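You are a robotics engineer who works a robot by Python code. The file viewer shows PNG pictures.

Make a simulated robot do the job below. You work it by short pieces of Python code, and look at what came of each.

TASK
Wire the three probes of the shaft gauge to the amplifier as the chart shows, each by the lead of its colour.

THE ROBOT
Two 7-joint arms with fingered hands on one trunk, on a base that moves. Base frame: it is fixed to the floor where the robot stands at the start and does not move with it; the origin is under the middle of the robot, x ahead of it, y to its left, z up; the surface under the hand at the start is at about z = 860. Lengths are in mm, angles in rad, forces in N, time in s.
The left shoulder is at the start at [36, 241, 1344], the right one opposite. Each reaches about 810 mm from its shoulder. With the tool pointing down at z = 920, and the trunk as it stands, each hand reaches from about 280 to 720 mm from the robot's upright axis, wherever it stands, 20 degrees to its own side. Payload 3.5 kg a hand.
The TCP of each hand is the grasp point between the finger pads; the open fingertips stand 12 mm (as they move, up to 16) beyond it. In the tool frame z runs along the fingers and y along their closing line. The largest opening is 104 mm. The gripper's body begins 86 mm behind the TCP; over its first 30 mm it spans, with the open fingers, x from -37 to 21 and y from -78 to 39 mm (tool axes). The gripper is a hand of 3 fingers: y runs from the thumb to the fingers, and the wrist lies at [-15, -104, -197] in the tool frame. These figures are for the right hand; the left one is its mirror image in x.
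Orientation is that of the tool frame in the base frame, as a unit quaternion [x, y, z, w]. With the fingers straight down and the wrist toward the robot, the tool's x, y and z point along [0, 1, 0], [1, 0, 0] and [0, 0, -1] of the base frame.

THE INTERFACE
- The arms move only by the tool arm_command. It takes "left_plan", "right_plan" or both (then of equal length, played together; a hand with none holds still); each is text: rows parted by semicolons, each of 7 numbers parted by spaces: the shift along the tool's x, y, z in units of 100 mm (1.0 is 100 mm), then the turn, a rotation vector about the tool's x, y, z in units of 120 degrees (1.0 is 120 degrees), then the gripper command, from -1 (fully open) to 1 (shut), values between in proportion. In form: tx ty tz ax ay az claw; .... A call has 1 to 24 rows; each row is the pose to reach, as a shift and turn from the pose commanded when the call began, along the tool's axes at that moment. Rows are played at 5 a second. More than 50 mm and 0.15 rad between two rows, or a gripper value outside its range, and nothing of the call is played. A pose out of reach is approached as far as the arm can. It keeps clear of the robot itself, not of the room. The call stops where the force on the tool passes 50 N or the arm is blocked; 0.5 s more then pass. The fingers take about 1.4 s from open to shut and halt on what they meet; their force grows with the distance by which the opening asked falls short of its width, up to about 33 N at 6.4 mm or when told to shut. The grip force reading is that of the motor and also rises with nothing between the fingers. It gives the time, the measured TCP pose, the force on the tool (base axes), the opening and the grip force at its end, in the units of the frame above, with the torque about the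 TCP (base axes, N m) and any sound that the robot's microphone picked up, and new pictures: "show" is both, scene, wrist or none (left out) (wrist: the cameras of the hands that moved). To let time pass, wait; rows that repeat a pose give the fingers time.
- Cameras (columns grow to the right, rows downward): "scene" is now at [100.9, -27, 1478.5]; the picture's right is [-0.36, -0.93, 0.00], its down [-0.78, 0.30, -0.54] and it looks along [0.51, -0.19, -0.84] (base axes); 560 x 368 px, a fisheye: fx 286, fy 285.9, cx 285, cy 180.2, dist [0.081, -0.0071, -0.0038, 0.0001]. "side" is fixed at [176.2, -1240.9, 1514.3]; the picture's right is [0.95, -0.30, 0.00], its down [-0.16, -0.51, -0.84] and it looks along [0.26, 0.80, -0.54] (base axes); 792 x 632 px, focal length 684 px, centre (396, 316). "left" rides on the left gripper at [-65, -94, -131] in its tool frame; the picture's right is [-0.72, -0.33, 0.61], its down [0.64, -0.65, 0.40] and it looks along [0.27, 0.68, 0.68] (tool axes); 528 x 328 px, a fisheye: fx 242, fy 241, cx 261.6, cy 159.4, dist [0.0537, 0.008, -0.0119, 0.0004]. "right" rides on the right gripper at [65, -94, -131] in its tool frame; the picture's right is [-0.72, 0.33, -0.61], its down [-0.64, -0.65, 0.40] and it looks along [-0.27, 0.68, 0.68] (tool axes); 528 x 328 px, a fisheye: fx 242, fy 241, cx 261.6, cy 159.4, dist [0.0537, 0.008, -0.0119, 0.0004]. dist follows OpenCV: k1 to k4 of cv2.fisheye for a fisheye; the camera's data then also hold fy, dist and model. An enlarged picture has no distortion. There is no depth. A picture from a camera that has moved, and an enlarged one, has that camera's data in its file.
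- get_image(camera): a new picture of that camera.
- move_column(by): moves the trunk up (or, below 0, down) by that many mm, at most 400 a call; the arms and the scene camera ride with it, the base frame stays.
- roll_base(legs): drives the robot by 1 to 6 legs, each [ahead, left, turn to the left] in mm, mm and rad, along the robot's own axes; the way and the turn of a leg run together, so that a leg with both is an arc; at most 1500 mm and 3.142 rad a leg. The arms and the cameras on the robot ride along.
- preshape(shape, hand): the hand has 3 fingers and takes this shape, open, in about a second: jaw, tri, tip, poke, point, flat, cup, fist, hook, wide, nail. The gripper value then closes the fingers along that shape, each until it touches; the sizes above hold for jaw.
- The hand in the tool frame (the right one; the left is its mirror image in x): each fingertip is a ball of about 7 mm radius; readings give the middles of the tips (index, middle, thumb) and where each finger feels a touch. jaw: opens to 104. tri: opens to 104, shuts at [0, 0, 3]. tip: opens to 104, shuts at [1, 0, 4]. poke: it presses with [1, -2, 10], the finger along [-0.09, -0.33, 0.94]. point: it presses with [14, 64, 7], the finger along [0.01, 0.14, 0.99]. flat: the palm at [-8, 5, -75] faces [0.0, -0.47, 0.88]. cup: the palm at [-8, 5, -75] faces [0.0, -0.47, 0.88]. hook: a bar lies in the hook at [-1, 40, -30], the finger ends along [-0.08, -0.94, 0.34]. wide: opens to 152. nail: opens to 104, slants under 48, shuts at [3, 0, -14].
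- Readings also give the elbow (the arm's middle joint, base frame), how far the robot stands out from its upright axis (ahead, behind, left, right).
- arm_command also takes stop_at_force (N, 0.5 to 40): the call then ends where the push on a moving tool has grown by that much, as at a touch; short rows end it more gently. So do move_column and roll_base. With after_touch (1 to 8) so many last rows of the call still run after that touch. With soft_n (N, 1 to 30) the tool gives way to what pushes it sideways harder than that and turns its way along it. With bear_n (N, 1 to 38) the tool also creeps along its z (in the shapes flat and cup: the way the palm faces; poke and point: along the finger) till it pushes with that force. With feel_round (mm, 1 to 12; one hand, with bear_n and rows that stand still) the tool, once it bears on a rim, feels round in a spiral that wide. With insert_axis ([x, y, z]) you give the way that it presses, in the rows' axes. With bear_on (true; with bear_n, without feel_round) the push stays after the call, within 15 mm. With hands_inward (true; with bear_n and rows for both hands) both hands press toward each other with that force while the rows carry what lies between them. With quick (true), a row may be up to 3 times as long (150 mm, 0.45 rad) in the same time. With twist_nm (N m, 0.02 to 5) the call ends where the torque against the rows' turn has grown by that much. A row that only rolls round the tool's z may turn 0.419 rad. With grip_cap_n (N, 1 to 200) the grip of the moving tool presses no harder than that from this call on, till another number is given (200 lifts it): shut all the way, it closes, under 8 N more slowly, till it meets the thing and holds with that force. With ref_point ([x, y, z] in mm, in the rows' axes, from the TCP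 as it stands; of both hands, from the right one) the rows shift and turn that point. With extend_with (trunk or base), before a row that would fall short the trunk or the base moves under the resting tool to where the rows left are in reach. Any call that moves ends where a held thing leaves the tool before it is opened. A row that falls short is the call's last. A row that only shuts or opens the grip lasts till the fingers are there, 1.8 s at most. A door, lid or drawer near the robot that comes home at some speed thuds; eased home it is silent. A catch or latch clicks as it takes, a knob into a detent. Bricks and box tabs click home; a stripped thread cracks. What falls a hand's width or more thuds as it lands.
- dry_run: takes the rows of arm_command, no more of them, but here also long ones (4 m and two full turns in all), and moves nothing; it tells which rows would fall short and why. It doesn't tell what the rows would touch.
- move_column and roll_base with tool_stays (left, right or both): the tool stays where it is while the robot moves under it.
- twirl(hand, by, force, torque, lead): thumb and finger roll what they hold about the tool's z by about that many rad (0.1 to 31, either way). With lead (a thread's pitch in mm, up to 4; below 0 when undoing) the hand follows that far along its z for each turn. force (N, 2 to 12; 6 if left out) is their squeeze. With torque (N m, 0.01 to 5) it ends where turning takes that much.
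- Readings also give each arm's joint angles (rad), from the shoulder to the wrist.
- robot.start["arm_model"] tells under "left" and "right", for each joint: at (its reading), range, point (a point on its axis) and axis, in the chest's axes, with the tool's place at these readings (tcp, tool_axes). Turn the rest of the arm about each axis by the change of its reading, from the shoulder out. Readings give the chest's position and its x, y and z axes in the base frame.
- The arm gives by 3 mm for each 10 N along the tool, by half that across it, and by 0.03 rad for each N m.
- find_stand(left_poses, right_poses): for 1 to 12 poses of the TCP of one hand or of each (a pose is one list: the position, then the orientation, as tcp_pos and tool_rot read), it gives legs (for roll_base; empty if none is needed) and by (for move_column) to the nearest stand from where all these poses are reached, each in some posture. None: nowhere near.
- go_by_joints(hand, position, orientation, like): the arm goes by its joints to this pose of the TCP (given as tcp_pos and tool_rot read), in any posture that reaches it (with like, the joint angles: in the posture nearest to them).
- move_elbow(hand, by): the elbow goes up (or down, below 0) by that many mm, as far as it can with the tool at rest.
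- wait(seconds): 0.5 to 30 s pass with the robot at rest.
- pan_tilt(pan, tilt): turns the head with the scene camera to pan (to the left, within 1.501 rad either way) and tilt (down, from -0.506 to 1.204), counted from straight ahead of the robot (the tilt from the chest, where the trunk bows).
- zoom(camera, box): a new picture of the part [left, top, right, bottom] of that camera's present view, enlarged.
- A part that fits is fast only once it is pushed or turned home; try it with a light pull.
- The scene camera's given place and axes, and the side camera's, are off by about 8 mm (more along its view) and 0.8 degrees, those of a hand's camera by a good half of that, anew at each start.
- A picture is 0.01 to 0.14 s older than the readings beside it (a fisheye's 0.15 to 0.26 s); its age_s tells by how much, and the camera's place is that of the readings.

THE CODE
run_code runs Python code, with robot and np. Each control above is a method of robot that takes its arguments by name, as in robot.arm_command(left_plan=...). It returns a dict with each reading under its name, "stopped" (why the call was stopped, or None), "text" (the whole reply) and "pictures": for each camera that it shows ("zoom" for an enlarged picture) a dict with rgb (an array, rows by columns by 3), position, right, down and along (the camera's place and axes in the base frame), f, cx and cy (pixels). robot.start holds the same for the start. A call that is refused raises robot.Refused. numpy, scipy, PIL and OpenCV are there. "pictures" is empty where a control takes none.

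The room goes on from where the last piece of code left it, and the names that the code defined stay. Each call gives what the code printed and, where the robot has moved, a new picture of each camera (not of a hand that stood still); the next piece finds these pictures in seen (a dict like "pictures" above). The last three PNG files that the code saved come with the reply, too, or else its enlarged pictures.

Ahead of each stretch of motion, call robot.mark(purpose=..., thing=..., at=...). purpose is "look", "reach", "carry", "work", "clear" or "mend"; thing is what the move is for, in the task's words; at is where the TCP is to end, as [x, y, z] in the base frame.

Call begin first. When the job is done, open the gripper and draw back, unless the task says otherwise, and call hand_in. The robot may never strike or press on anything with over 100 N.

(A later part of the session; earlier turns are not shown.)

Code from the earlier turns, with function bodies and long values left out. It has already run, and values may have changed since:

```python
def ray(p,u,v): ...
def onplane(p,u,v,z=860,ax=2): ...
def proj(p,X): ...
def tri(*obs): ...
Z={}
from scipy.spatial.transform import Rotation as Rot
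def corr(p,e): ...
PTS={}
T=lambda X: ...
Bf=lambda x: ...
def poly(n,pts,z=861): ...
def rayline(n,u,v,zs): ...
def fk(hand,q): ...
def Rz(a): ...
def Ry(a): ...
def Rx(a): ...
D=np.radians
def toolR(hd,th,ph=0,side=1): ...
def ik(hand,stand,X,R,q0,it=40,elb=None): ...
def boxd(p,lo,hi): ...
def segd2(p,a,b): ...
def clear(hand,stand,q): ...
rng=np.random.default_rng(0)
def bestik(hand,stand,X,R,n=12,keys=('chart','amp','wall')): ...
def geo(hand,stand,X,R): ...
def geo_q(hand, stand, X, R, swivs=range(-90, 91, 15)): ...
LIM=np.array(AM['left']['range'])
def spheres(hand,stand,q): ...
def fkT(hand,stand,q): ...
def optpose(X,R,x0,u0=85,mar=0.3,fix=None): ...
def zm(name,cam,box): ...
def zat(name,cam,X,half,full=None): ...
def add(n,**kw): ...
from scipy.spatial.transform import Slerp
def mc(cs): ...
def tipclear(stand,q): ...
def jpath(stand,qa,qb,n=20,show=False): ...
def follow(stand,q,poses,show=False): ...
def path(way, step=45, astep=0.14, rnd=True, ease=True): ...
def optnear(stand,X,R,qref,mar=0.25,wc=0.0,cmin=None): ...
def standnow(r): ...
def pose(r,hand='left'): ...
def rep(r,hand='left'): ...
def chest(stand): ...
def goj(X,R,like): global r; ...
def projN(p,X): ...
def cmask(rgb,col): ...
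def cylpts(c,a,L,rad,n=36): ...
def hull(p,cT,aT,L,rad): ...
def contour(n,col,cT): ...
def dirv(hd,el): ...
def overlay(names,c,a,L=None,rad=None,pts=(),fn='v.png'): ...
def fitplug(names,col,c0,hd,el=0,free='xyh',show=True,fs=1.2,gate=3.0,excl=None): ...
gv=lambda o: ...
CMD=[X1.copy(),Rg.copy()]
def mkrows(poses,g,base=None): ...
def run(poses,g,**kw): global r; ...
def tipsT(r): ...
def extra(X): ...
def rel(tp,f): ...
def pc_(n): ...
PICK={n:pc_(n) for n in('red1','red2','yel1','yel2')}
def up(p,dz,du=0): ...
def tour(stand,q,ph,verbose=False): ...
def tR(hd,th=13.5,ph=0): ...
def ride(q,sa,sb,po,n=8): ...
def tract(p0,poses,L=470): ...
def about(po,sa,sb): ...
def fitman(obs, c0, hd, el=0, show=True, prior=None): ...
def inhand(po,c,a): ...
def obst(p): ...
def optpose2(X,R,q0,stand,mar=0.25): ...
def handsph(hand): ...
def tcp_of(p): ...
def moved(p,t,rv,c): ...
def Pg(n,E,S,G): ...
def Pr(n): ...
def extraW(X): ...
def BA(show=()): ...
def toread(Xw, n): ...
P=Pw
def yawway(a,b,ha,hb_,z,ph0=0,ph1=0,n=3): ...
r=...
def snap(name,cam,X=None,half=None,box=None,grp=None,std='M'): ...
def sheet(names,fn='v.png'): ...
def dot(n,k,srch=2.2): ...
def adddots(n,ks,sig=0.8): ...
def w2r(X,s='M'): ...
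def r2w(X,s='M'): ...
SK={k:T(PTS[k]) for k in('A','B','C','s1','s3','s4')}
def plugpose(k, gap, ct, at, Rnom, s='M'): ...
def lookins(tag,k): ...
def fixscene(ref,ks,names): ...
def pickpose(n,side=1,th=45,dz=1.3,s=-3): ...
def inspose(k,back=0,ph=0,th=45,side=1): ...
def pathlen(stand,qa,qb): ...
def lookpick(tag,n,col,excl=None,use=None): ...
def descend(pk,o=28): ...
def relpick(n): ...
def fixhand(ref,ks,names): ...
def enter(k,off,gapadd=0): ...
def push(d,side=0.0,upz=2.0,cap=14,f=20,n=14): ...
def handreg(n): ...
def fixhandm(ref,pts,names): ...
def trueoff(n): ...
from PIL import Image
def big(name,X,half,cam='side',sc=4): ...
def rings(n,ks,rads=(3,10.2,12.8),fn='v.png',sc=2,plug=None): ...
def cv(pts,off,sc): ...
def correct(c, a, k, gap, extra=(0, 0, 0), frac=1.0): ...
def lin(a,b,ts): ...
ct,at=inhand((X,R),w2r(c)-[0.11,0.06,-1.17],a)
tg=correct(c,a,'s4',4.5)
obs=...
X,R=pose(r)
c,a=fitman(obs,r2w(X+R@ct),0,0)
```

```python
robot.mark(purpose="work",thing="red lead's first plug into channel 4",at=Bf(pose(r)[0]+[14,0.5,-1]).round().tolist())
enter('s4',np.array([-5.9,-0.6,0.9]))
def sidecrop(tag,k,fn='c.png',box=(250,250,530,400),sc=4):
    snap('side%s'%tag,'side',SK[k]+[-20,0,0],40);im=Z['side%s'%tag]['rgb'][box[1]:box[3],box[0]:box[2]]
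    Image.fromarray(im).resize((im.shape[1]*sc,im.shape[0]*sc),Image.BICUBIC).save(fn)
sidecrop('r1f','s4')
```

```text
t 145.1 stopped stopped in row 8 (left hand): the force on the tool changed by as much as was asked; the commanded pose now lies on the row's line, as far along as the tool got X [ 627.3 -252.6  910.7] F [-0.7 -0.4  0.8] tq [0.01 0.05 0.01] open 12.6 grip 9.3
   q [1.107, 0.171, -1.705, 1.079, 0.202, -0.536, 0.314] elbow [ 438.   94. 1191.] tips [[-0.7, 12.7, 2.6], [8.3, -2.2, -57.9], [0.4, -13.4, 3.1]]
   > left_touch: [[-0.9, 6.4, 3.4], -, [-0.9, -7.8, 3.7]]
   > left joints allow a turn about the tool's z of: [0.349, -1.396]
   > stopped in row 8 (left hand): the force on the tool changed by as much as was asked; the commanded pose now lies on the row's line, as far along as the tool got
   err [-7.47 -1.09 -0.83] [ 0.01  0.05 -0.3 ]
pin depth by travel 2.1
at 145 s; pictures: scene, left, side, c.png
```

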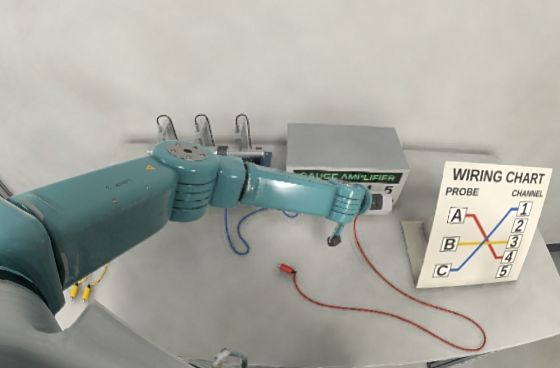

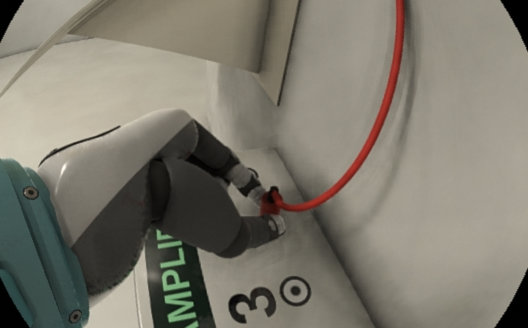

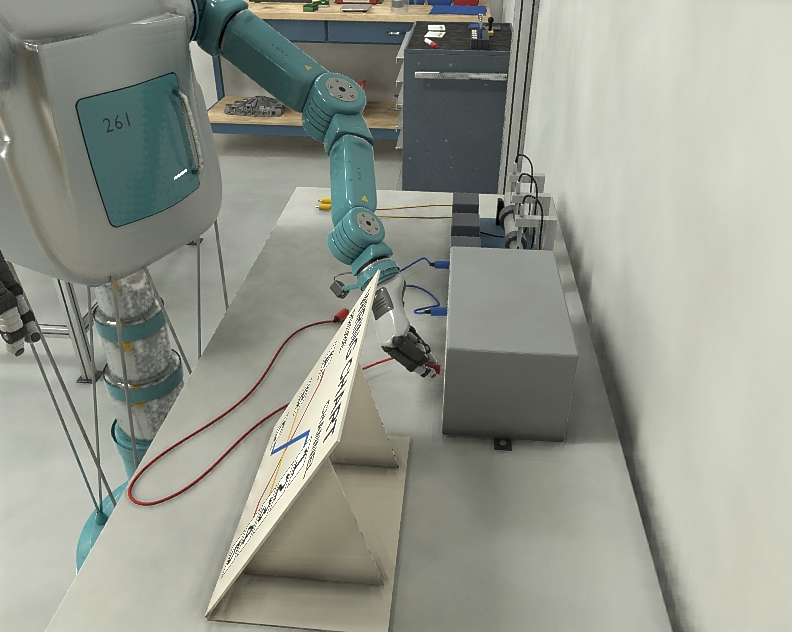

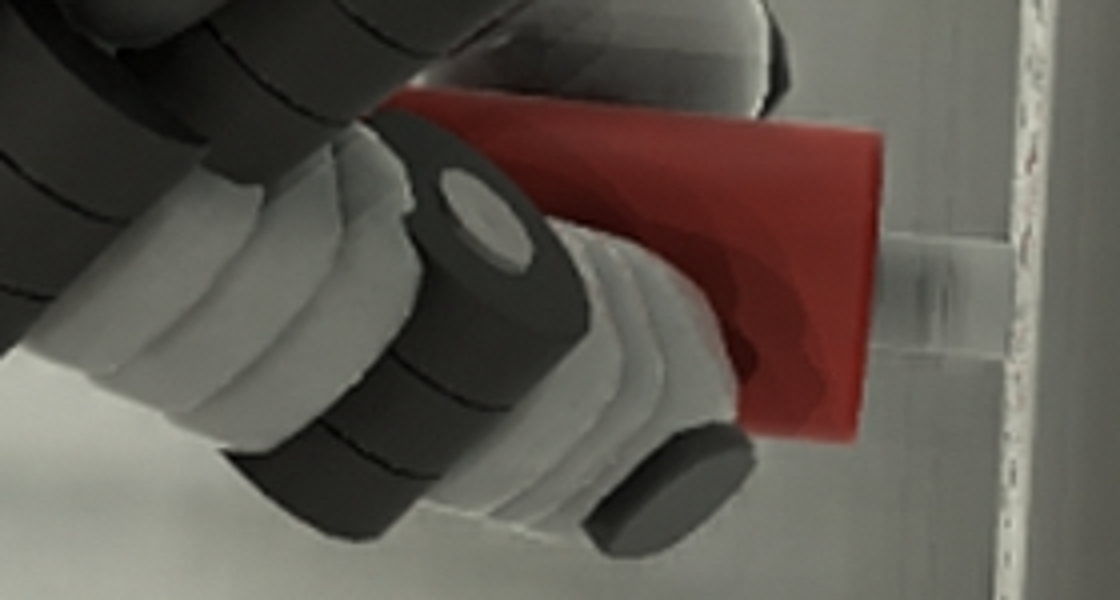

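```python
CMD[1]=tg[1].copy()
push(10,0.3,-1.0,cap=14,f=18,n=8)
sidecrop('r1g','s4')
```

```text
t 147.3 stopped None X [ 630.9 -253.6  909.7] F [-9.8  0.4  0.5] tq [0.01 0.02 0.03] open 12.4 grip 13.8
   q [1.112, 0.161, -1.71, 1.042, 0.225, -0.504, 0.3] elbow [ 437.   90. 1188.] tips [[-1.3, 10.7, 2.3], [8.9, -2.1, -59.5], [-1.4, -12.0, 2.3]]
   > left_touch: [[-1.0, 7.5, 4.2], -, [-2.4, -6.3, 3.0]]
   > left joints allow a turn about the tool's z of: [0.175, -1.222]
   err [-6.44 -1.3   0.  ] [ 0.03  0.31 -0.51]
at 147 s; pictures: scene, left, side, c.png
```

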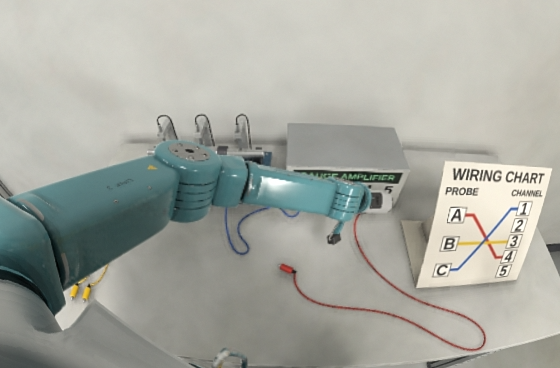

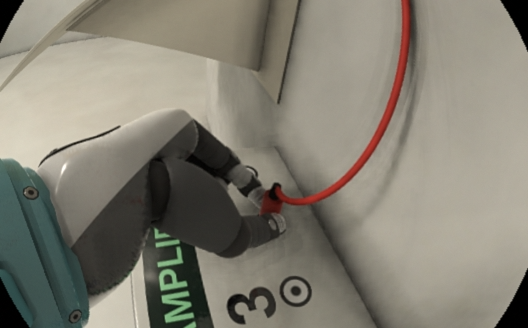

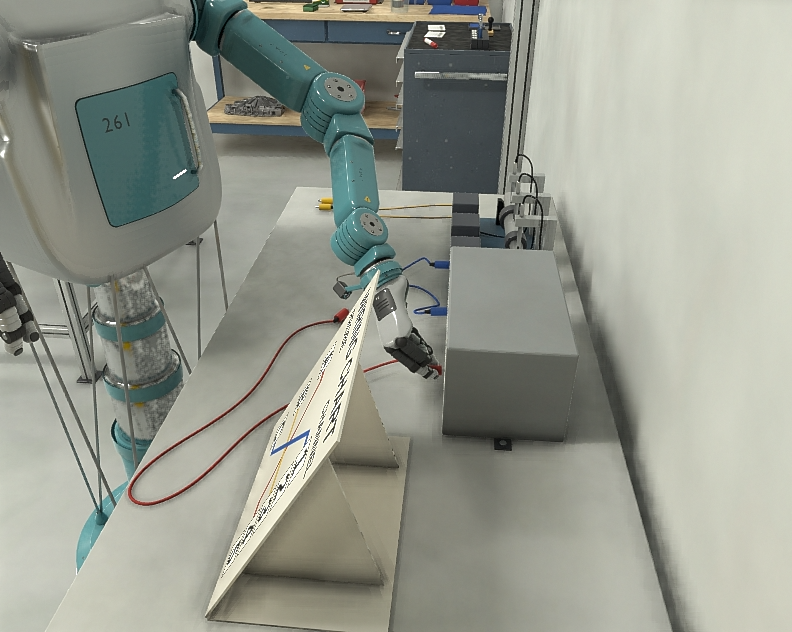

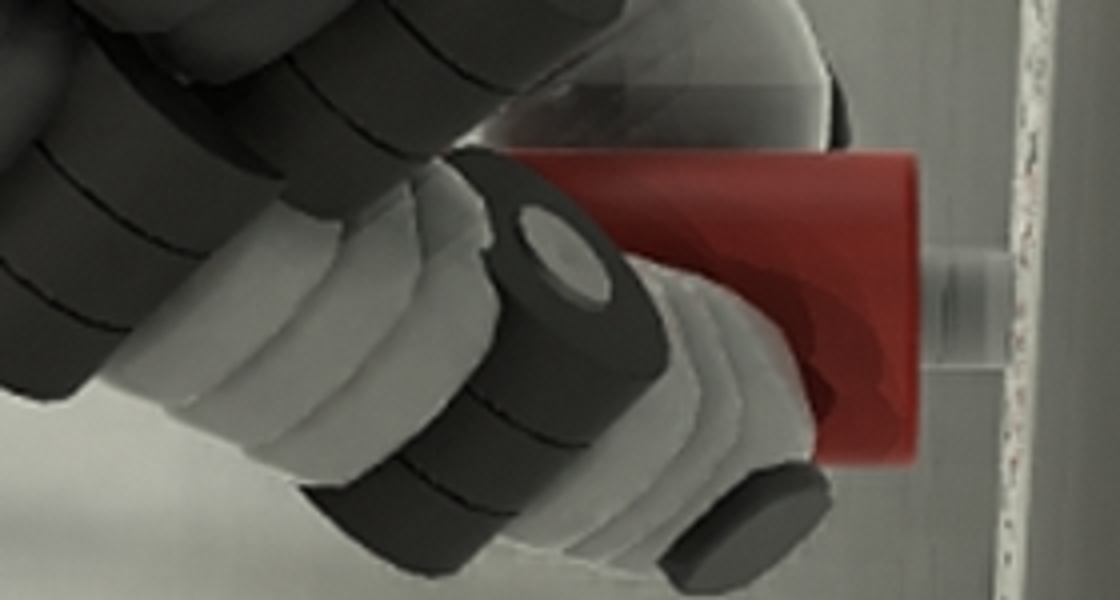

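```python
push(10,1.0,0.5,cap=15,f=9,n=9)
sidecrop('r1h','s4')
```

```text
t 149.7 stopped None X [ 636.9 -253.6  910.7] F [-16.3   1.5   1.3] tq [0.01 0.07 0.01] open 13.0 grip 15.2
   q [1.122, 0.154, -1.719, 1.007, 0.262, -0.469, 0.279] elbow [ 438.   88. 1191.] tips [[-1.2, 9.9, 3.4], [8.9, -2.1, -59.5], [-1.3, -13.2, 3.5]]
   > left_touch: [[-2.0, 6.5, 4.2], -, [-2.2, -7.7, 2.7]]
   > left joints allow a turn about the tool's z of: [0.175, -1.222]
   > heard: snap
   err [-10.38  -2.25   0.5 ] [-0.16  0.38 -0.7 ]
at 150 s; pictures: scene, left, side, c.png
```

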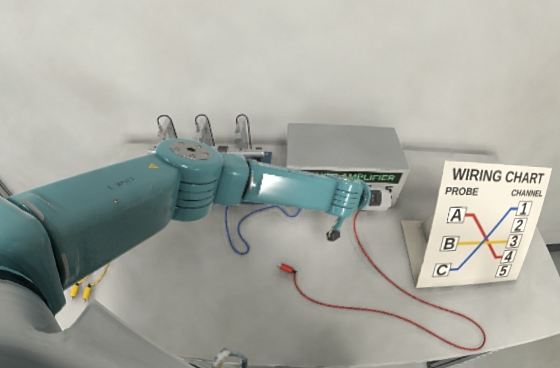

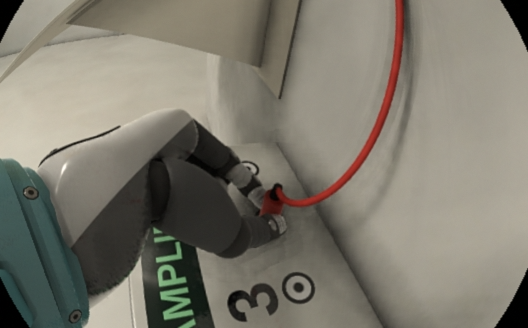

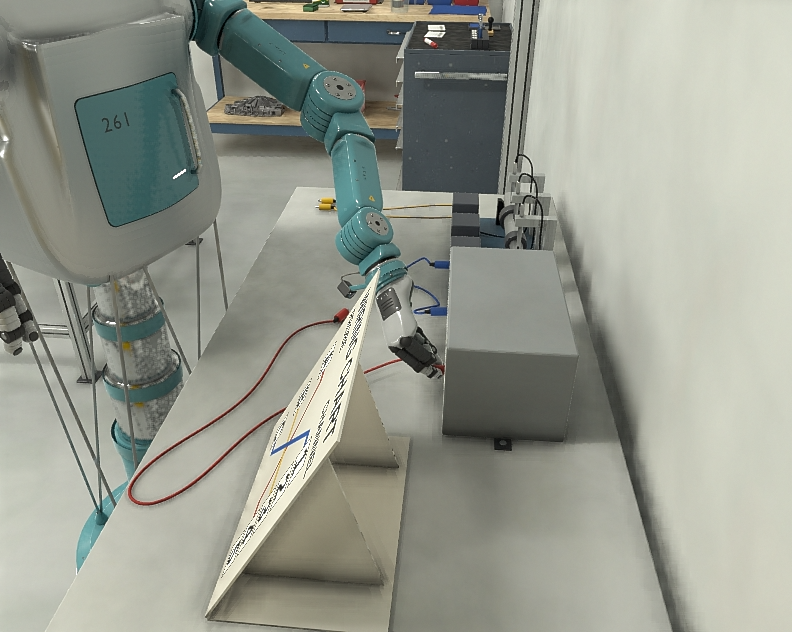

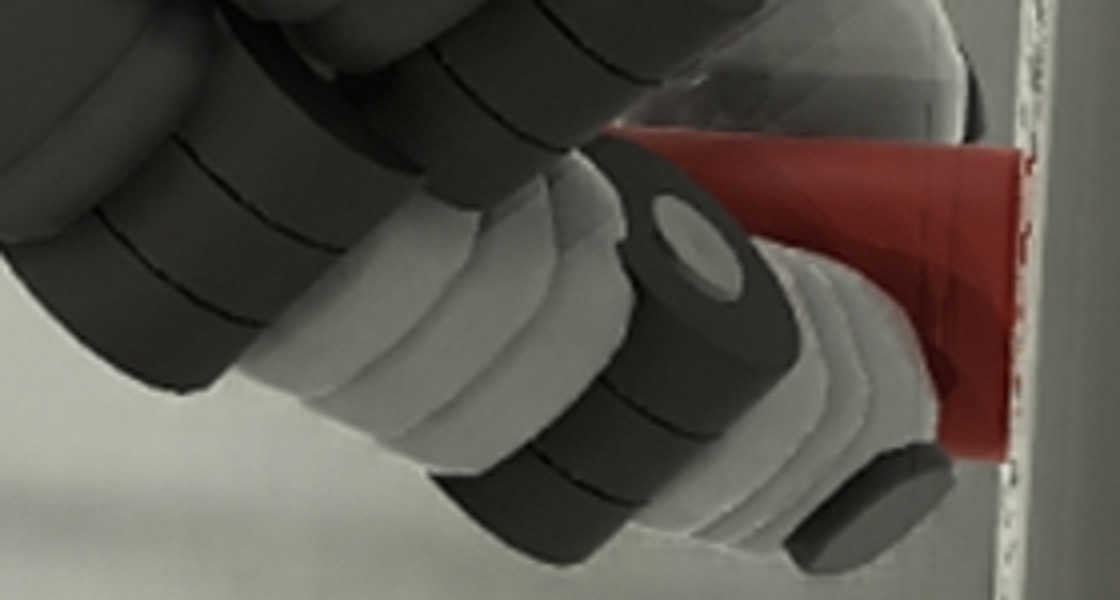

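```python
def lightpull(back=2.0,cap=11):
    Xm=pose(r)[0];a=(CMD[0].copy(),CMD[1].copy());b=(np.array([Xm[0]-back,(Xm[1]+a[0][1])/2,(Xm[2]+a[0][2])/2+0.3]),a[1])
    run(lin(a,b,(.3,.6,.85,1,1,1)),1,grip_cap_n=cap)
robot.mark(purpose="work",thing="light pull on the red plug in channel 4",at=Bf(pose(r)[0]+[-2,0,0]).round().tolist())
lightpull(2.0)
sidecrop('r1i','s4')
```

```text
t 151.0 stopped None X [ 636.3 -251.9  911.1] F [-1.3 -2.1 -1.4] tq [-0.03  0.02 -0.01] open 13.0 grip 10.8
   q [1.112, 0.164, -1.703, 1.04, 0.227, -0.506, 0.293] elbow [ 437.   92. 1190.] tips [[-0.5, 10.9, 2.6], [8.9, -2.1, -59.5], [3.0, -11.0, 2.1]]
   > left_mean force: [-1.9, -2.05, -2.28]
   > left_touch: [[-1.0, 7.8, 4.2], -, [0.4, -7.3, 4.1]]
   > left joints allow a turn about the tool's z of: [0.175, -1.396]
   err [1.39 0.57 0.35] [ 0.13 -0.03 -0.25]
at 151 s; pictures: scene, side, c.png
```

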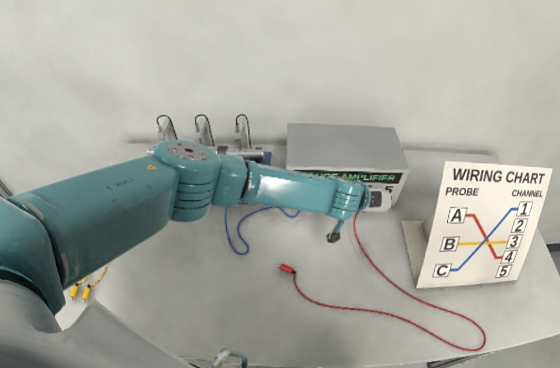

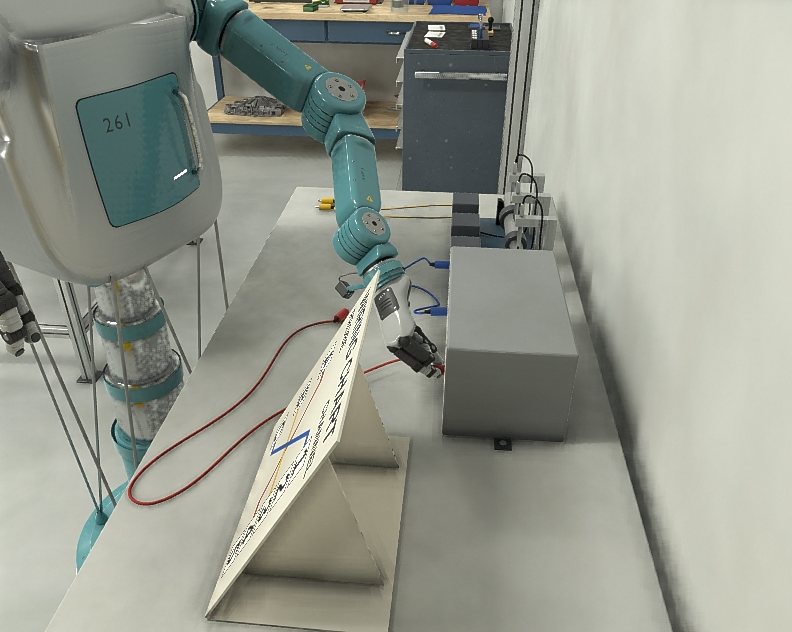

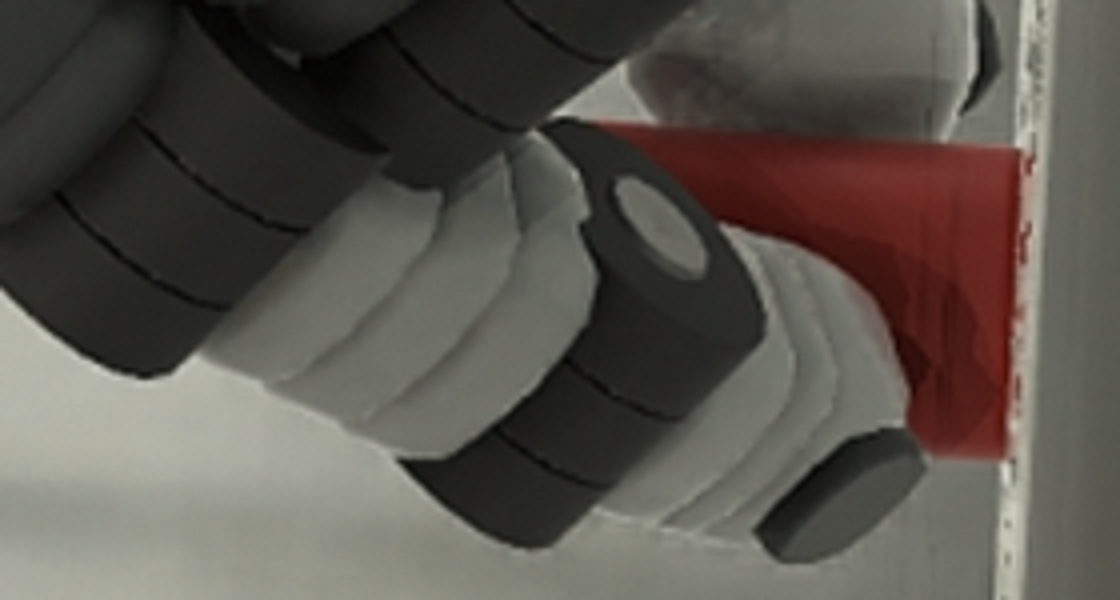

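```python
a=(CMD[0].copy(),CMD[1].copy());b=(a[0]+[-4,-0.5,-0.8],a[1])
run(lin(a,b,(.5,1,1,1)),1,grip_cap_n=11)
sidecrop('r1j','s4')
```

```text
t 152.0 stopped None X [ 633.8 -252.4  910.4] F [ 4.  -0.7  0.1] tq [ 0.02 -0.05  0.03] open 11.0 grip 11.4
   q [1.107, 0.166, -1.698, 1.051, 0.215, -0.518, 0.297] elbow [ 436.   90. 1191.] tips [[-1.3, 12.1, 3.1], [8.9, -2.1, -59.5], [3.0, -11.0, 2.1]]
   > left_mean force: [2.66, -2.3, 0.72]
   > left_touch: [[-1.1, 6.9, 3.4], -, [0.6, -7.4, 3.8]]
   > left joints allow a turn about the tool's z of: [0.175, -1.396]
   err [2.9  0.57 0.45] [ 0.24 -0.23 -0.09]
at 152 s; pictures: scene, side, c.png
```

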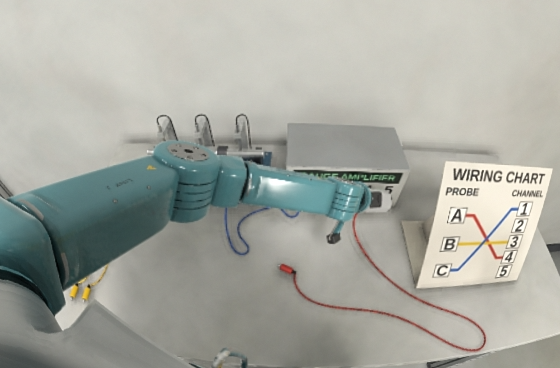

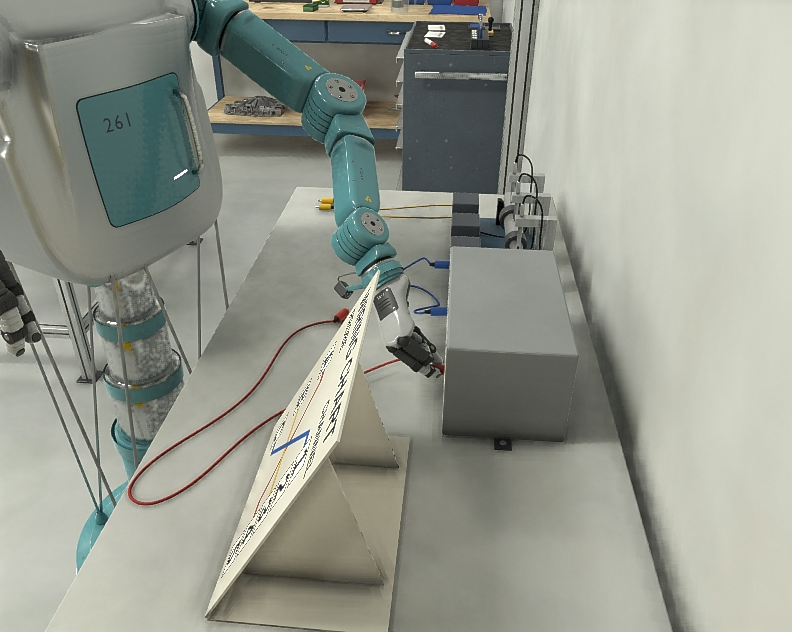

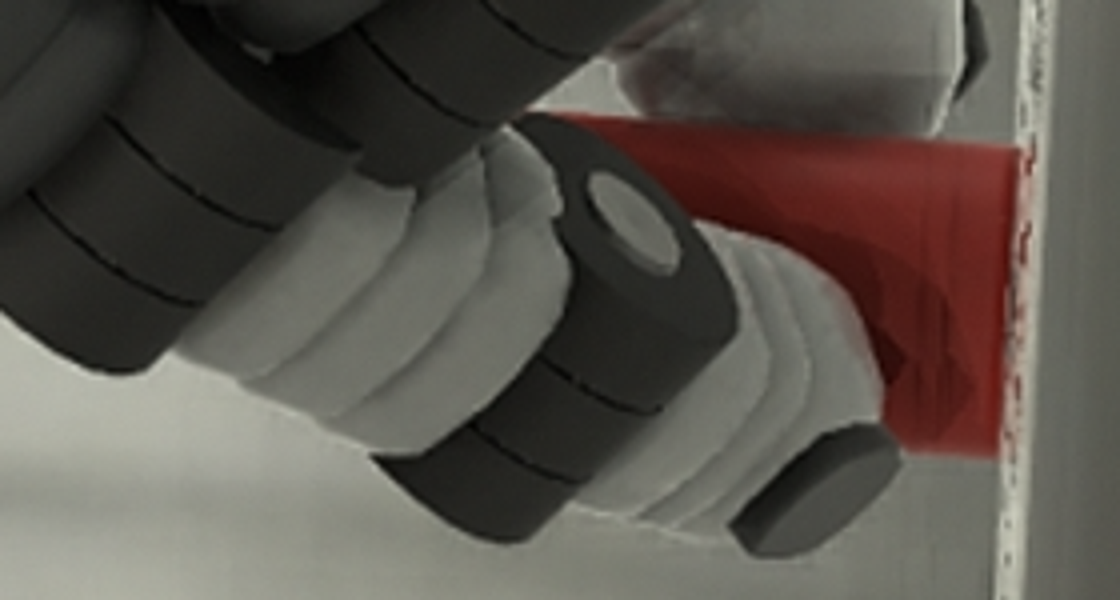

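```python
snap('m_red2b','scene',PICK['red2'][0],26);snap('side_red2b','side',PICK['red2'][0],30)
f=fitplug(['m_red2b'],'red',PICK['red2'][0],PICK['red2'][1],show=False)
f=fitplug(['side_red2b'],'red',PICK['red2'][0],PICK['red2'][1],show=False)
f=fitplug(['m_red2b','side_red2b'],'red',PICK['red2'][0],PICK['red2'][1],show=True)
st=standnow(r);q0=np.array(r['left_joint angles']);Xm,Rm=pose(r)
pk=pickpose('red2')
way=[(Xm,Rm),(Xm+[-30,0,40],Rm),(pk[0]+[25,-35,60],Slerp([0,1],Rot.from_matrix([Rm,pk[1]]))(0.8).as_matrix()),up(pk,30)]
pp=path(way,40,0.14);print(len(pp))
q1,c_,m=follow(st,q0,pp+[pk]);print(q1,c_,m)
for ph in (0,10,20,-10):
    ip=inspose('A',15,ph)
    pp2=path([pk,(pk[0]+[0,5,60],pk[1]),(np.array([500,200,940.]),ip[1]),(ip[0]+[-30,-10,14],ip[1]),ip],40,0.14)
    q3,c_,m=follow(st,q1,pp2+[inspose('A',-8,ph)],show=(ph==0));print(ph,len(pp2),q3,c_,m)
```

```text
fit [462.09, -56.62, 868.0] hd,el [65.5  0. ] L,r [28.0, 7.5] med 0.34 237
fit [462.12, -55.13, 868.0] hd,el [67.  0.] L,r [28.0, 7.5] med 0.76 335
fit [462.27, -55.52, 868.0] hd,el [66.4  0. ] L,r [28.0, 7.5] med 0.81 521
11
[ 0.62  0.2  -1.5   1.54 -0.26 -1.9   0.98] {'chart': 98, 'amp': 31, 'wall': 278, 'gauge': 202, 'table': 121} 0.03
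True [461. -56. 891.] [ 0.64  0.22 -1.49  1.62 -0.25 -1.95  0.95] 218 153 [ 355.  142. 1093.]
True [462. -43. 924.] [ 0.45  0.23 -1.23  1.77 -0.5  -1.95  0.68] 237 151 [ 319.  163. 1070.]
True [466. -20. 930.] [ 0.44  0.35 -1.25  1.91 -0.48 -1.91  0.64] 266 151 [ 325.  199. 1074.]
True [469.   0. 933.] [ 0.42  0.5  -1.28  2.03 -0.47 -1.81  0.61] 291 153 [ 331.  240. 1085.]
True [473.  26. 935.] [ 0.41  0.66 -1.31  2.15 -0.45 -1.68  0.6 ] 321 157 [ 335.  286. 1105.]
True [477.  55. 936.] [ 0.39  0.85 -1.33  2.24 -0.45 -1.51  0.61] 352 165 [ 336.  333. 1136.]
True [482.  84. 936.] [ 0.38  1.04 -1.36  2.29 -0.47 -1.3   0.64] 385 178 [ 334.  375. 1176.]
True [486. 113. 937.] [ 0.37  1.22 -1.38  2.3  -0.53 -1.06  0.7 ] 415 194 [ 328.  407. 1219.]
True [491. 141. 938.] [ 0.35  1.38 -1.38  2.26 -0.65 -0.82  0.81] 443 212 [ 320.  429. 1260.]
True [497. 166. 938.] [ 0.33  1.49 -1.38  2.19 -0.87 -0.6   1.  ] 469 230 [ 313.  440. 1292.]
True [504. 188. 938.] [ 0.32  1.56 -1.36  2.1  -1.25 -0.43  1.34] 494 246 [ 308.  445. 1313.]
True [521. 221. 936.] [ 0.32  1.6  -1.36  1.99 -1.56 -0.41  1.68] 528 264 [ 305.  447. 1323.]
True [545. 250. 931.] [ 0.33  1.59 -1.35  1.86 -1.86 -0.4   2.02] 559 278 [ 306.  446. 1322.]
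True [570. 278. 926.] [ 0.34  1.57 -1.32  1.7  -2.16 -0.43  2.35] 589 294 [ 309.  445. 1315.]
True [599. 300. 917.] [ 0.37  1.5  -1.3   1.52 -2.44 -0.47  2.64] 615 307 [ 315.  440. 1298.]
True [615. 305. 910.] [ 0.41  1.45 -1.3   1.42 -2.56 -0.49  2.76] 620 310 [ 321.  434. 1284.]
True [638. 305. 910.] [ 0.48  1.4  -1.31  1.33 -2.71 -0.49  2.92] 620 307 [ 329.  427. 1273.]
0 16 [ 0.48  1.4  -1.31  1.33 -2.71 -0.49  2.92] {'chart': 218, 'amp': 151, 'wall': 262, 'gauge': 15, 'table': 140} 0.05
10 16 [ 0.64  1.44 -1.45  1.46 -2.75 -0.25  2.87] {'chart': 218, 'amp': 151, 'wall': 262, 'gauge': 15, 'table': 140} 0.05
20 16 [ 0.87  1.44 -1.66  1.57 -0.32  0.01  0.37] {'chart': 218, 'amp': 151, 'wall': 262, 'gauge': 15, 'table': 141} 0.06
-10 16 [ 0.46  1.34 -1.33  1.16 -2.65 -0.74  2.97] {'chart': 218, 'amp': 151, 'wall': 262, 'gauge': 15, 'table': 138} 0.04
at 152 s; pictures: v.png
```

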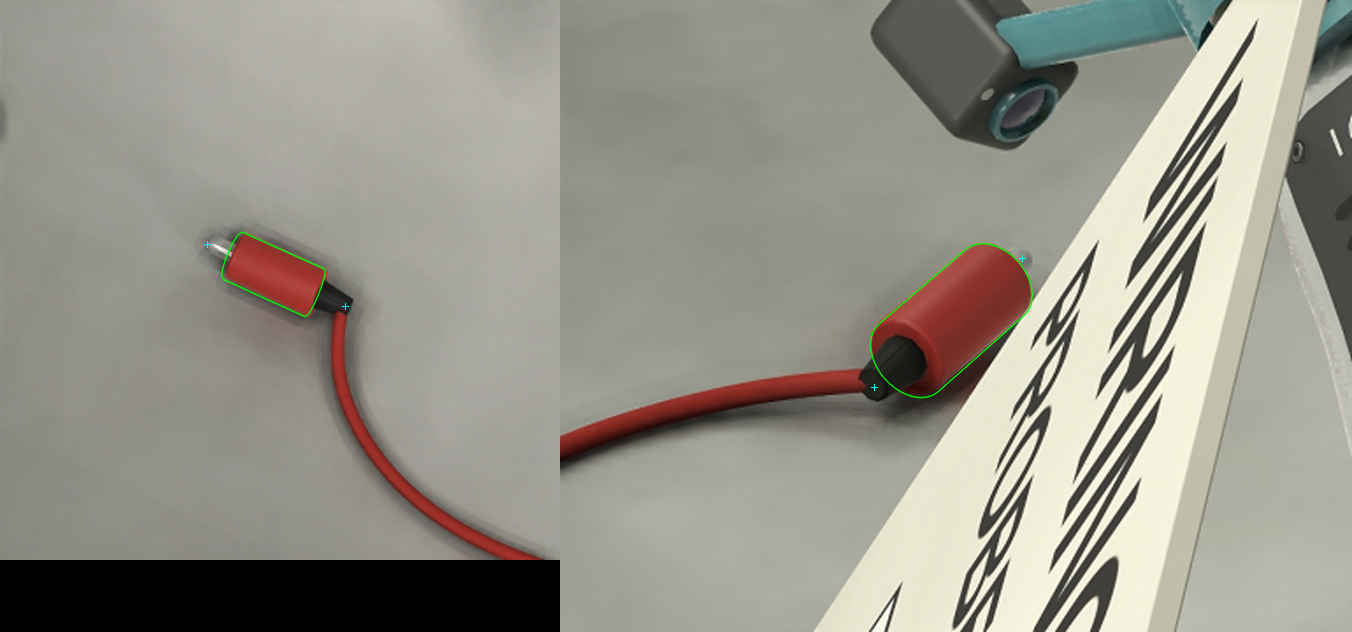

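```python
import time
def best(st,X,R,n=18,top=2):
    out=[]
    for i in range(n):
        q,ok=ik('left',st,X,R,rng.uniform(LIM[:,0],LIM[:,1])*0.85,it=30)
        if not ok: continue
        # maximise margin in null space
        mid=(LIM[:,0]+LIM[:,1])/2;half=(LIM[:,1]-LIM[:,0])/2
        for k in range(8):
            g=-((q-mid)/half)**5/half;q2,ok2=ik('left',st,X,R,q+0.35*g/max(1e-6,np.abs(g).max()),it=10)
            if ok2 and (((q2-mid)/half)**6).sum()<(((q-mid)/half)**6).sum(): q=q2
            else: break
        m=np.minimum(q-LIM[:,0],LIM[:,1]-q).min();out.append((m,q))
    out.sort(key=lambda t:-t[0]);res=[]
    for m,q in out:
        if all(np.abs(q-q_).max()>1.2 for _,q_ in res): res.append((m,q))
    return res[:top]
t0=time.time()
for stc in [(62,-41,D(-21.8),-6),(62,-41,D(10),-6),(62,160,D(-21.8),-6)]:
    print('STAND',np.round(stc,2))
    for nm,po in [('A+',inspose('A',0,0)),('y2+',pickpose('yel2',1)),('y2-',pickpose('yel2',-1)),('y1+',pickpose('yel1',1)),('y1-',pickpose('yel1',-1)),('B+',inspose('B',0,0)),('B-',inspose('B',0,28,45,-1)),('s3+',inspose('s3',0,0)),('s3-',inspose('s3',0,28,45,-1))]:
        for m,q in best(stc,*po,n=10):
            c=clear('left',stc,q);print('  ',nm,round(m,2),q,'elbow',fkT('left',stc,q)[2][3].round(),c['chart'],c['gauge'],c['table'])
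print(time.time()-t0)
```

```text
STAND [ 62.   -41.    -0.38  -6.  ]
   A+ 0.86 [-0.3   0.87  0.24  1.37 -1.22  0.76  0.8 ] elbow [ 237.  402. 1151.] 619 23 159
   A+ 0.72 [-0.18  0.64  0.48  1.37  1.58 -1.01 -2.29] elbow [ 230.  358. 1106.] 619 23 159
   y2+ 0.42 [ 0.75  1.3  -1.69  1.49 -1.85  1.58 -1.06] elbow [ 352.  407. 1254.] 619 129 122
   y2+ 0.37 [ 0.56  1.3  -1.45  1.48  1.24 -1.63  2.07] elbow [ 341.  411. 1246.] 619 129 122
   y1+ 0.48 [ 1.02  0.1   2.09  1.4   0.98  0.84 -2.48] elbow [ 426.  134. 1161.] 449 132 122
   y1+ 0.41 [ 0.5   0.01  1.41  1.4  -1.42 -1.41  0.52] elbow [ 321.  149. 1070.] 477 132 122
   B+ 0.9 [ 0.22  1.29 -0.9   1.62  0.2   0.1  -0.1 ] elbow [ 323.  420. 1239.] 521 23 159
   B+ 0.77 [ 0.74  1.34 -1.54  1.62 -2.02 -0.2   2.23] elbow [ 349.  413. 1265.] 520 24 159
   B- 0.48 [-0.02  0.08  0.28  1.83 -0.26 -1.22  2.16] elbow [ 203.  197. 1038.] 474 24 126
   B- 0.41 [ 1.05  1.13 -1.83  1.83  0.32 -1.17 -2.59] elbow [ 398.  365. 1250.] 474 25 170
   s3+ 0.72 [ 0.75  0.32 -1.15  1.3   0.12 -0.6  -0.21] elbow [ 395.  161. 1122.] 158 182 158
   s3- 0.27 [ 1.16 -0.13 -1.85  0.75  0.73 -1.35 -2.67] elbow [ 401.   11. 1201.] 90 190 169
   s3- 0.26 [ 1.19 -0.14 -1.94  0.75 -2.33  1.32  0.51] elbow [ 404.    8. 1208.] 90 189 169
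STAND [ 62.   -41.     0.17  -6.  ]
   A+ 0.64 [ 1.04  0.55 -1.44  0.68 -0.56  0.73  0.46] elbow [ 259.  373. 1194.] 627 23 159
   A+ 0.36 [ 1.27 -0.04  2.18  0.68  2.33  1.27 -0.05] elbow [ 327.  262. 1222.] 609 23 159
   y2+ 0.28 [ 1.18  0.47 -2.03  0.86 -1.85  1.72 -1.38] elbow [ 281.  356. 1209.] 635 129 122
   y2+ 0.27 [ 0.65 -0.13  0.55  0.86  1.82  1.71 -2.25] elbow [ 247.  211. 1105.] 567 129 122
   y1+ 0.32 [ 1.15  0.49 -1.99  0.74 -1.9   1.68 -1.5 ] elbow [ 274.  361. 1204.] 676 132 122
   y1+ 0.3 [ 0.76 -0.1   0.82  0.74 -1.53 -1.57  0.89] elbow [ 267.  230. 1125.] 581 132 122
   B+ 0.92 [ 1.04  0.52 -1.51  1.   -0.8   0.41  0.79] elbow [ 262.  365. 1189.] 521 23 159
   B+ 0.11 [ 1.42 -0.29  2.43  1.    2.29  1.15 -0.22] elbow [ 347.  184. 1262.] 521 23 159
   B- 0.44 [ 0.49  0.04 -0.47  1.25 -0.22 -1.14  2.35] elbow [ 206.  229. 1078.] 474 25 165
   B- 0.27 [ 1.26  0.34 -1.96  1.25 -2.59  0.98  0.2 ] elbow [ 308.  324. 1226.] 474 25 170
STAND [ 62.   160.    -0.38  -6.  ]
   A+ 0.81 [ 0.14  1.01 -0.6   1.71  0.85 -0.27 -0.97] elbow [ 312.  585. 1168.] 627 23 159
   A+ 0.76 [-0.06  0.63 -0.07  1.71 -2.1   0.63  1.59] elbow [ 252.  533. 1092.] 627 23 159
   y2+ 0.32 [ 1.05  0.92 -1.93  1.63  1.55 -1.69  2.55] elbow [ 422.  515. 1221.] 635 129 122
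   y2+ 0.06 [ 1.4  -0.33  2.5   1.63  0.5   0.85 -1.81] elbow [ 414.  192. 1256.] 524 129 122
   y2- 0.69 [ 0.1   1.14 -0.77  1.34 -0.96  1.31  1.88] elbow [ 308.  607. 1196.] 733 204 99
   y2- 0.6 [-0.03  1.06 -0.52  1.34  2.04 -1.41 -1.21] elbow [ 290.  604. 1177.] 733 204 99
   y1+ 0.26 [ 0.89  1.03 -1.74  1.64 -1.71  1.75 -0.67] elbow [ 396.  549. 1217.] 676 132 122
   y1+ 0.24 [ 0.86  1.03 -1.69  1.64  1.41 -1.77  2.47] elbow [ 393.  551. 1214.] 676 132 121
   y1- 0.54 [-0.08  1.09 -0.48  1.25  2.08 -1.46 -1.31] elbow [ 287.  610. 1184.] 772 233 99
   y1- 0.24 [1.11 0.26 2.32 1.25 1.48 1.76 0.59] elbow [ 443.  372. 1183.] 681 218 99
   B+ 0.83 [ 0.34  0.76 -0.74  1.69  0.44 -0.48 -0.65] elbow [ 336.  517. 1122.] 521 23 159
   B+ 0.15 [ 1.22  0.88 -2.02  1.69  2.72  0.47 -2.25] elbow [ 441.  501. 1245.] 521 23 159
   B- 0.52 [ 1.18  0.54 -1.89  1.58  0.54 -1.43 -2.48] elbow [ 459.  404. 1217.] 474 24 170
   B- 0.33 [ 0.21 -0.08 -0.18  1.58 -0.61 -1.39  2.58] elbow [ 244.  317. 1047.] 474 24 131
10.40590786933899
at 152 s; pictures: none, as the robot has not moved
```

```python
def showj(st,qa,qb,n=11):
    for t in np.linspace(0,1,n):
        q=qa+t*(qb-qa);X,R,pts=fkT('left',st,q);c=clear('left',st,q);a=R@np.array([.707,0,.707]);cam=X+R@np.array([-65,-94,-131])
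        print('  ',X.round(),'hd %.0f el %.0f'%(np.degrees(np.arctan2(a[1],a[0])),np.degrees(np.arcsin(a[2]))),'cam',cam.round(),'elb',pts[3].round(),c['gauge'],c['amp'],c['chart'],c['table'])
st=standnow(r)
pk=pickpose('red2');qa,ok=ik('left',st,*up(pk,45),q1);print(qa,ok)
ipA=inspose('A',35);ipA=(ipA[0]+[0,0,12],ipA[1])
for ref in ([0.48,1.4,-1.31,1.33,0.43,0.49,-0.22],[-0.1,1.0,-0.2,1.5,-0.9,0.55,0.6],[0.2,1.2,-0.8,1.5,-0.3,0.4,0.3]):
    qb,ok=optnear(st,*ipA,np.array(ref));print(qb,ok,pathlen(st,qa,qb));showj(st,qa,qb)
```

```text
[ 0.52  0.2  -1.31  1.7  -0.43 -1.97  0.75] True
[ 0.39  1.53 -1.34  1.53  0.72  0.48 -0.51] True (516, np.float64(768.0))
   [461. -57. 917.] hd 65 el -0 cam [ 318. -144.  964.] elb [ 331.  148. 1077.] 202 153 224 161
   [482. -31. 873.] hd 54 el 1 cam [331. -93. 932.] elb [ 339.  187. 1081.] 176 137 249 135
   [497.   1. 833.] hd 44 el -2 cam [344. -37. 908.] elb [ 345.  226. 1090.] 153 129 284 109
   [505.  37. 801.] hd 35 el -6 cam [357.  21. 892.] elb [ 349.  263. 1104.] 136 132 326 90
   [510.  76. 779.] hd 28 el -11 cam [371.  81. 883.] elb [ 350.  299. 1123.] 129 149 372 78
   [514. 116. 768.] hd 21 el -15 cam [384. 140. 881.] elb [ 349.  332. 1145.] 127 172 417 73
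   [521. 154. 771.] hd 15 el -18 cam [397. 197. 885.] elb [ 346.  362. 1171.] 122 199 463 77
   [532. 192. 787.] hd 9 el -18 cam [410. 252. 895.] elb [ 340.  388. 1201.] 112 224 508 89
   [549. 229. 817.] hd 5 el -15 cam [424. 304. 912.] elb [ 333.  411. 1233.] 98 252 546 109
   [571. 267. 862.] hd 2 el -9 cam [439. 353. 936.] elb [ 324.  429. 1268.] 80 281 583 136
   [595. 305. 922.] hd 0 el -0 cam [457. 399. 968.] elb [ 313.  441. 1304.] 58 313 620 171
[-0.59  1.05  0.21  1.53 -0.86  0.52  0.65] True (472, np.float64(827.0))
   [461. -57. 917.] hd 65 el -0 cam [ 318. -144.  964.] elb [ 331.  148. 1077.] 202 153 224 161
   [492. -37. 884.] hd 64 el -5 cam [ 347. -116.  940.] elb [ 315.  183. 1068.] 165 122 232 141
   [523.  -6. 857.] hd 61 el -8 cam [375. -76. 917.] elb [ 298.  219. 1064.] 122 93 260 116
   [551.  35. 838.] hd 58 el -9 cam [399. -25. 896.] elb [ 281.  254. 1066.] 77 80 307 94
   [576.  82. 828.] hd 53 el -8 cam [417.  35. 880.] elb [ 264.  289. 1074.] 45 100 365 77
   [595. 131. 828.] hd 48 el -6 cam [430. 100. 872.] elb [ 249.  321. 1086.] 30 138 430 69
   [608. 179. 837.] hd 41 el -4 cam [439. 167. 873.] elb [ 237.  352. 1104.] 23 181 498 70
   [615. 221. 852.] hd 32 el -1 cam [444. 233. 883.] elb [ 227.  380. 1126.] 22 222 543 82
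   [615. 257. 873.] hd 22 el 1 cam [448. 296. 904.] elb [ 222.  404. 1151.] 29 257 578 104
   [608. 284. 897.] hd 12 el 2 cam [452. 352. 933.] elb [ 220.  424. 1179.] 43 287 603 134
   [595. 305. 922.] hd 0 el -0 cam [457. 399. 968.] elb [ 223.  439. 1207.] 58 313 620 171
[-0.65  1.28  0.01  1.53 -0.19  0.4   0.17] True (537, np.float64(773.0))
   [461. -57. 917.] hd 65 el -0 cam [ 318. -144.  964.] elb [ 331.  148. 1077.] 202 153 224 161
   [478. -22. 869.] hd 63 el -3 cam [ 336. -101.  931.] elb [ 315.  190. 1068.] 168 136 248 133
   [493.  21. 828.] hd 60 el -6 cam [351. -48. 901.] elb [ 297.  232. 1067.] 135 126 290 102
   [505.  72. 796.] hd 56 el -8 cam [363.  13. 877.] elb [ 280.  273. 1073.] 111 136 345 77
   [518. 127. 778.] hd 52 el -10 cam [373.  79. 861.] elb [ 265.  312. 1086.] 102 166 407 61
   [530. 181. 773.] hd 47 el -10 cam [381. 148. 856.] elb [ 252.  348. 1105.] 93 205 474 55
   [544. 231. 782.] hd 41 el -9 cam [389. 215. 861.] elb [ 243.  380. 1130.] 83 245 536 61
   [558. 272. 805.] hd 33 el -8 cam [400. 277. 877.] elb [ 238.  406. 1159.] 75 280 580 77
   [573. 299. 838.] hd 23 el -5 cam [415. 331. 902.] elb [ 240.  428. 1191.] 67 304 613 103
   [586. 311. 878.] hd 12 el -3 cam [433. 372. 933.] elb [ 246.  442. 1223.] 63 315 620 135
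   [595. 305. 922.] hd 0 el -0 cam [457. 399. 968.] elb [ 259.  451. 1255.] 58 313 620 171
at 152 s; pictures: none, as the robot has not moved
```

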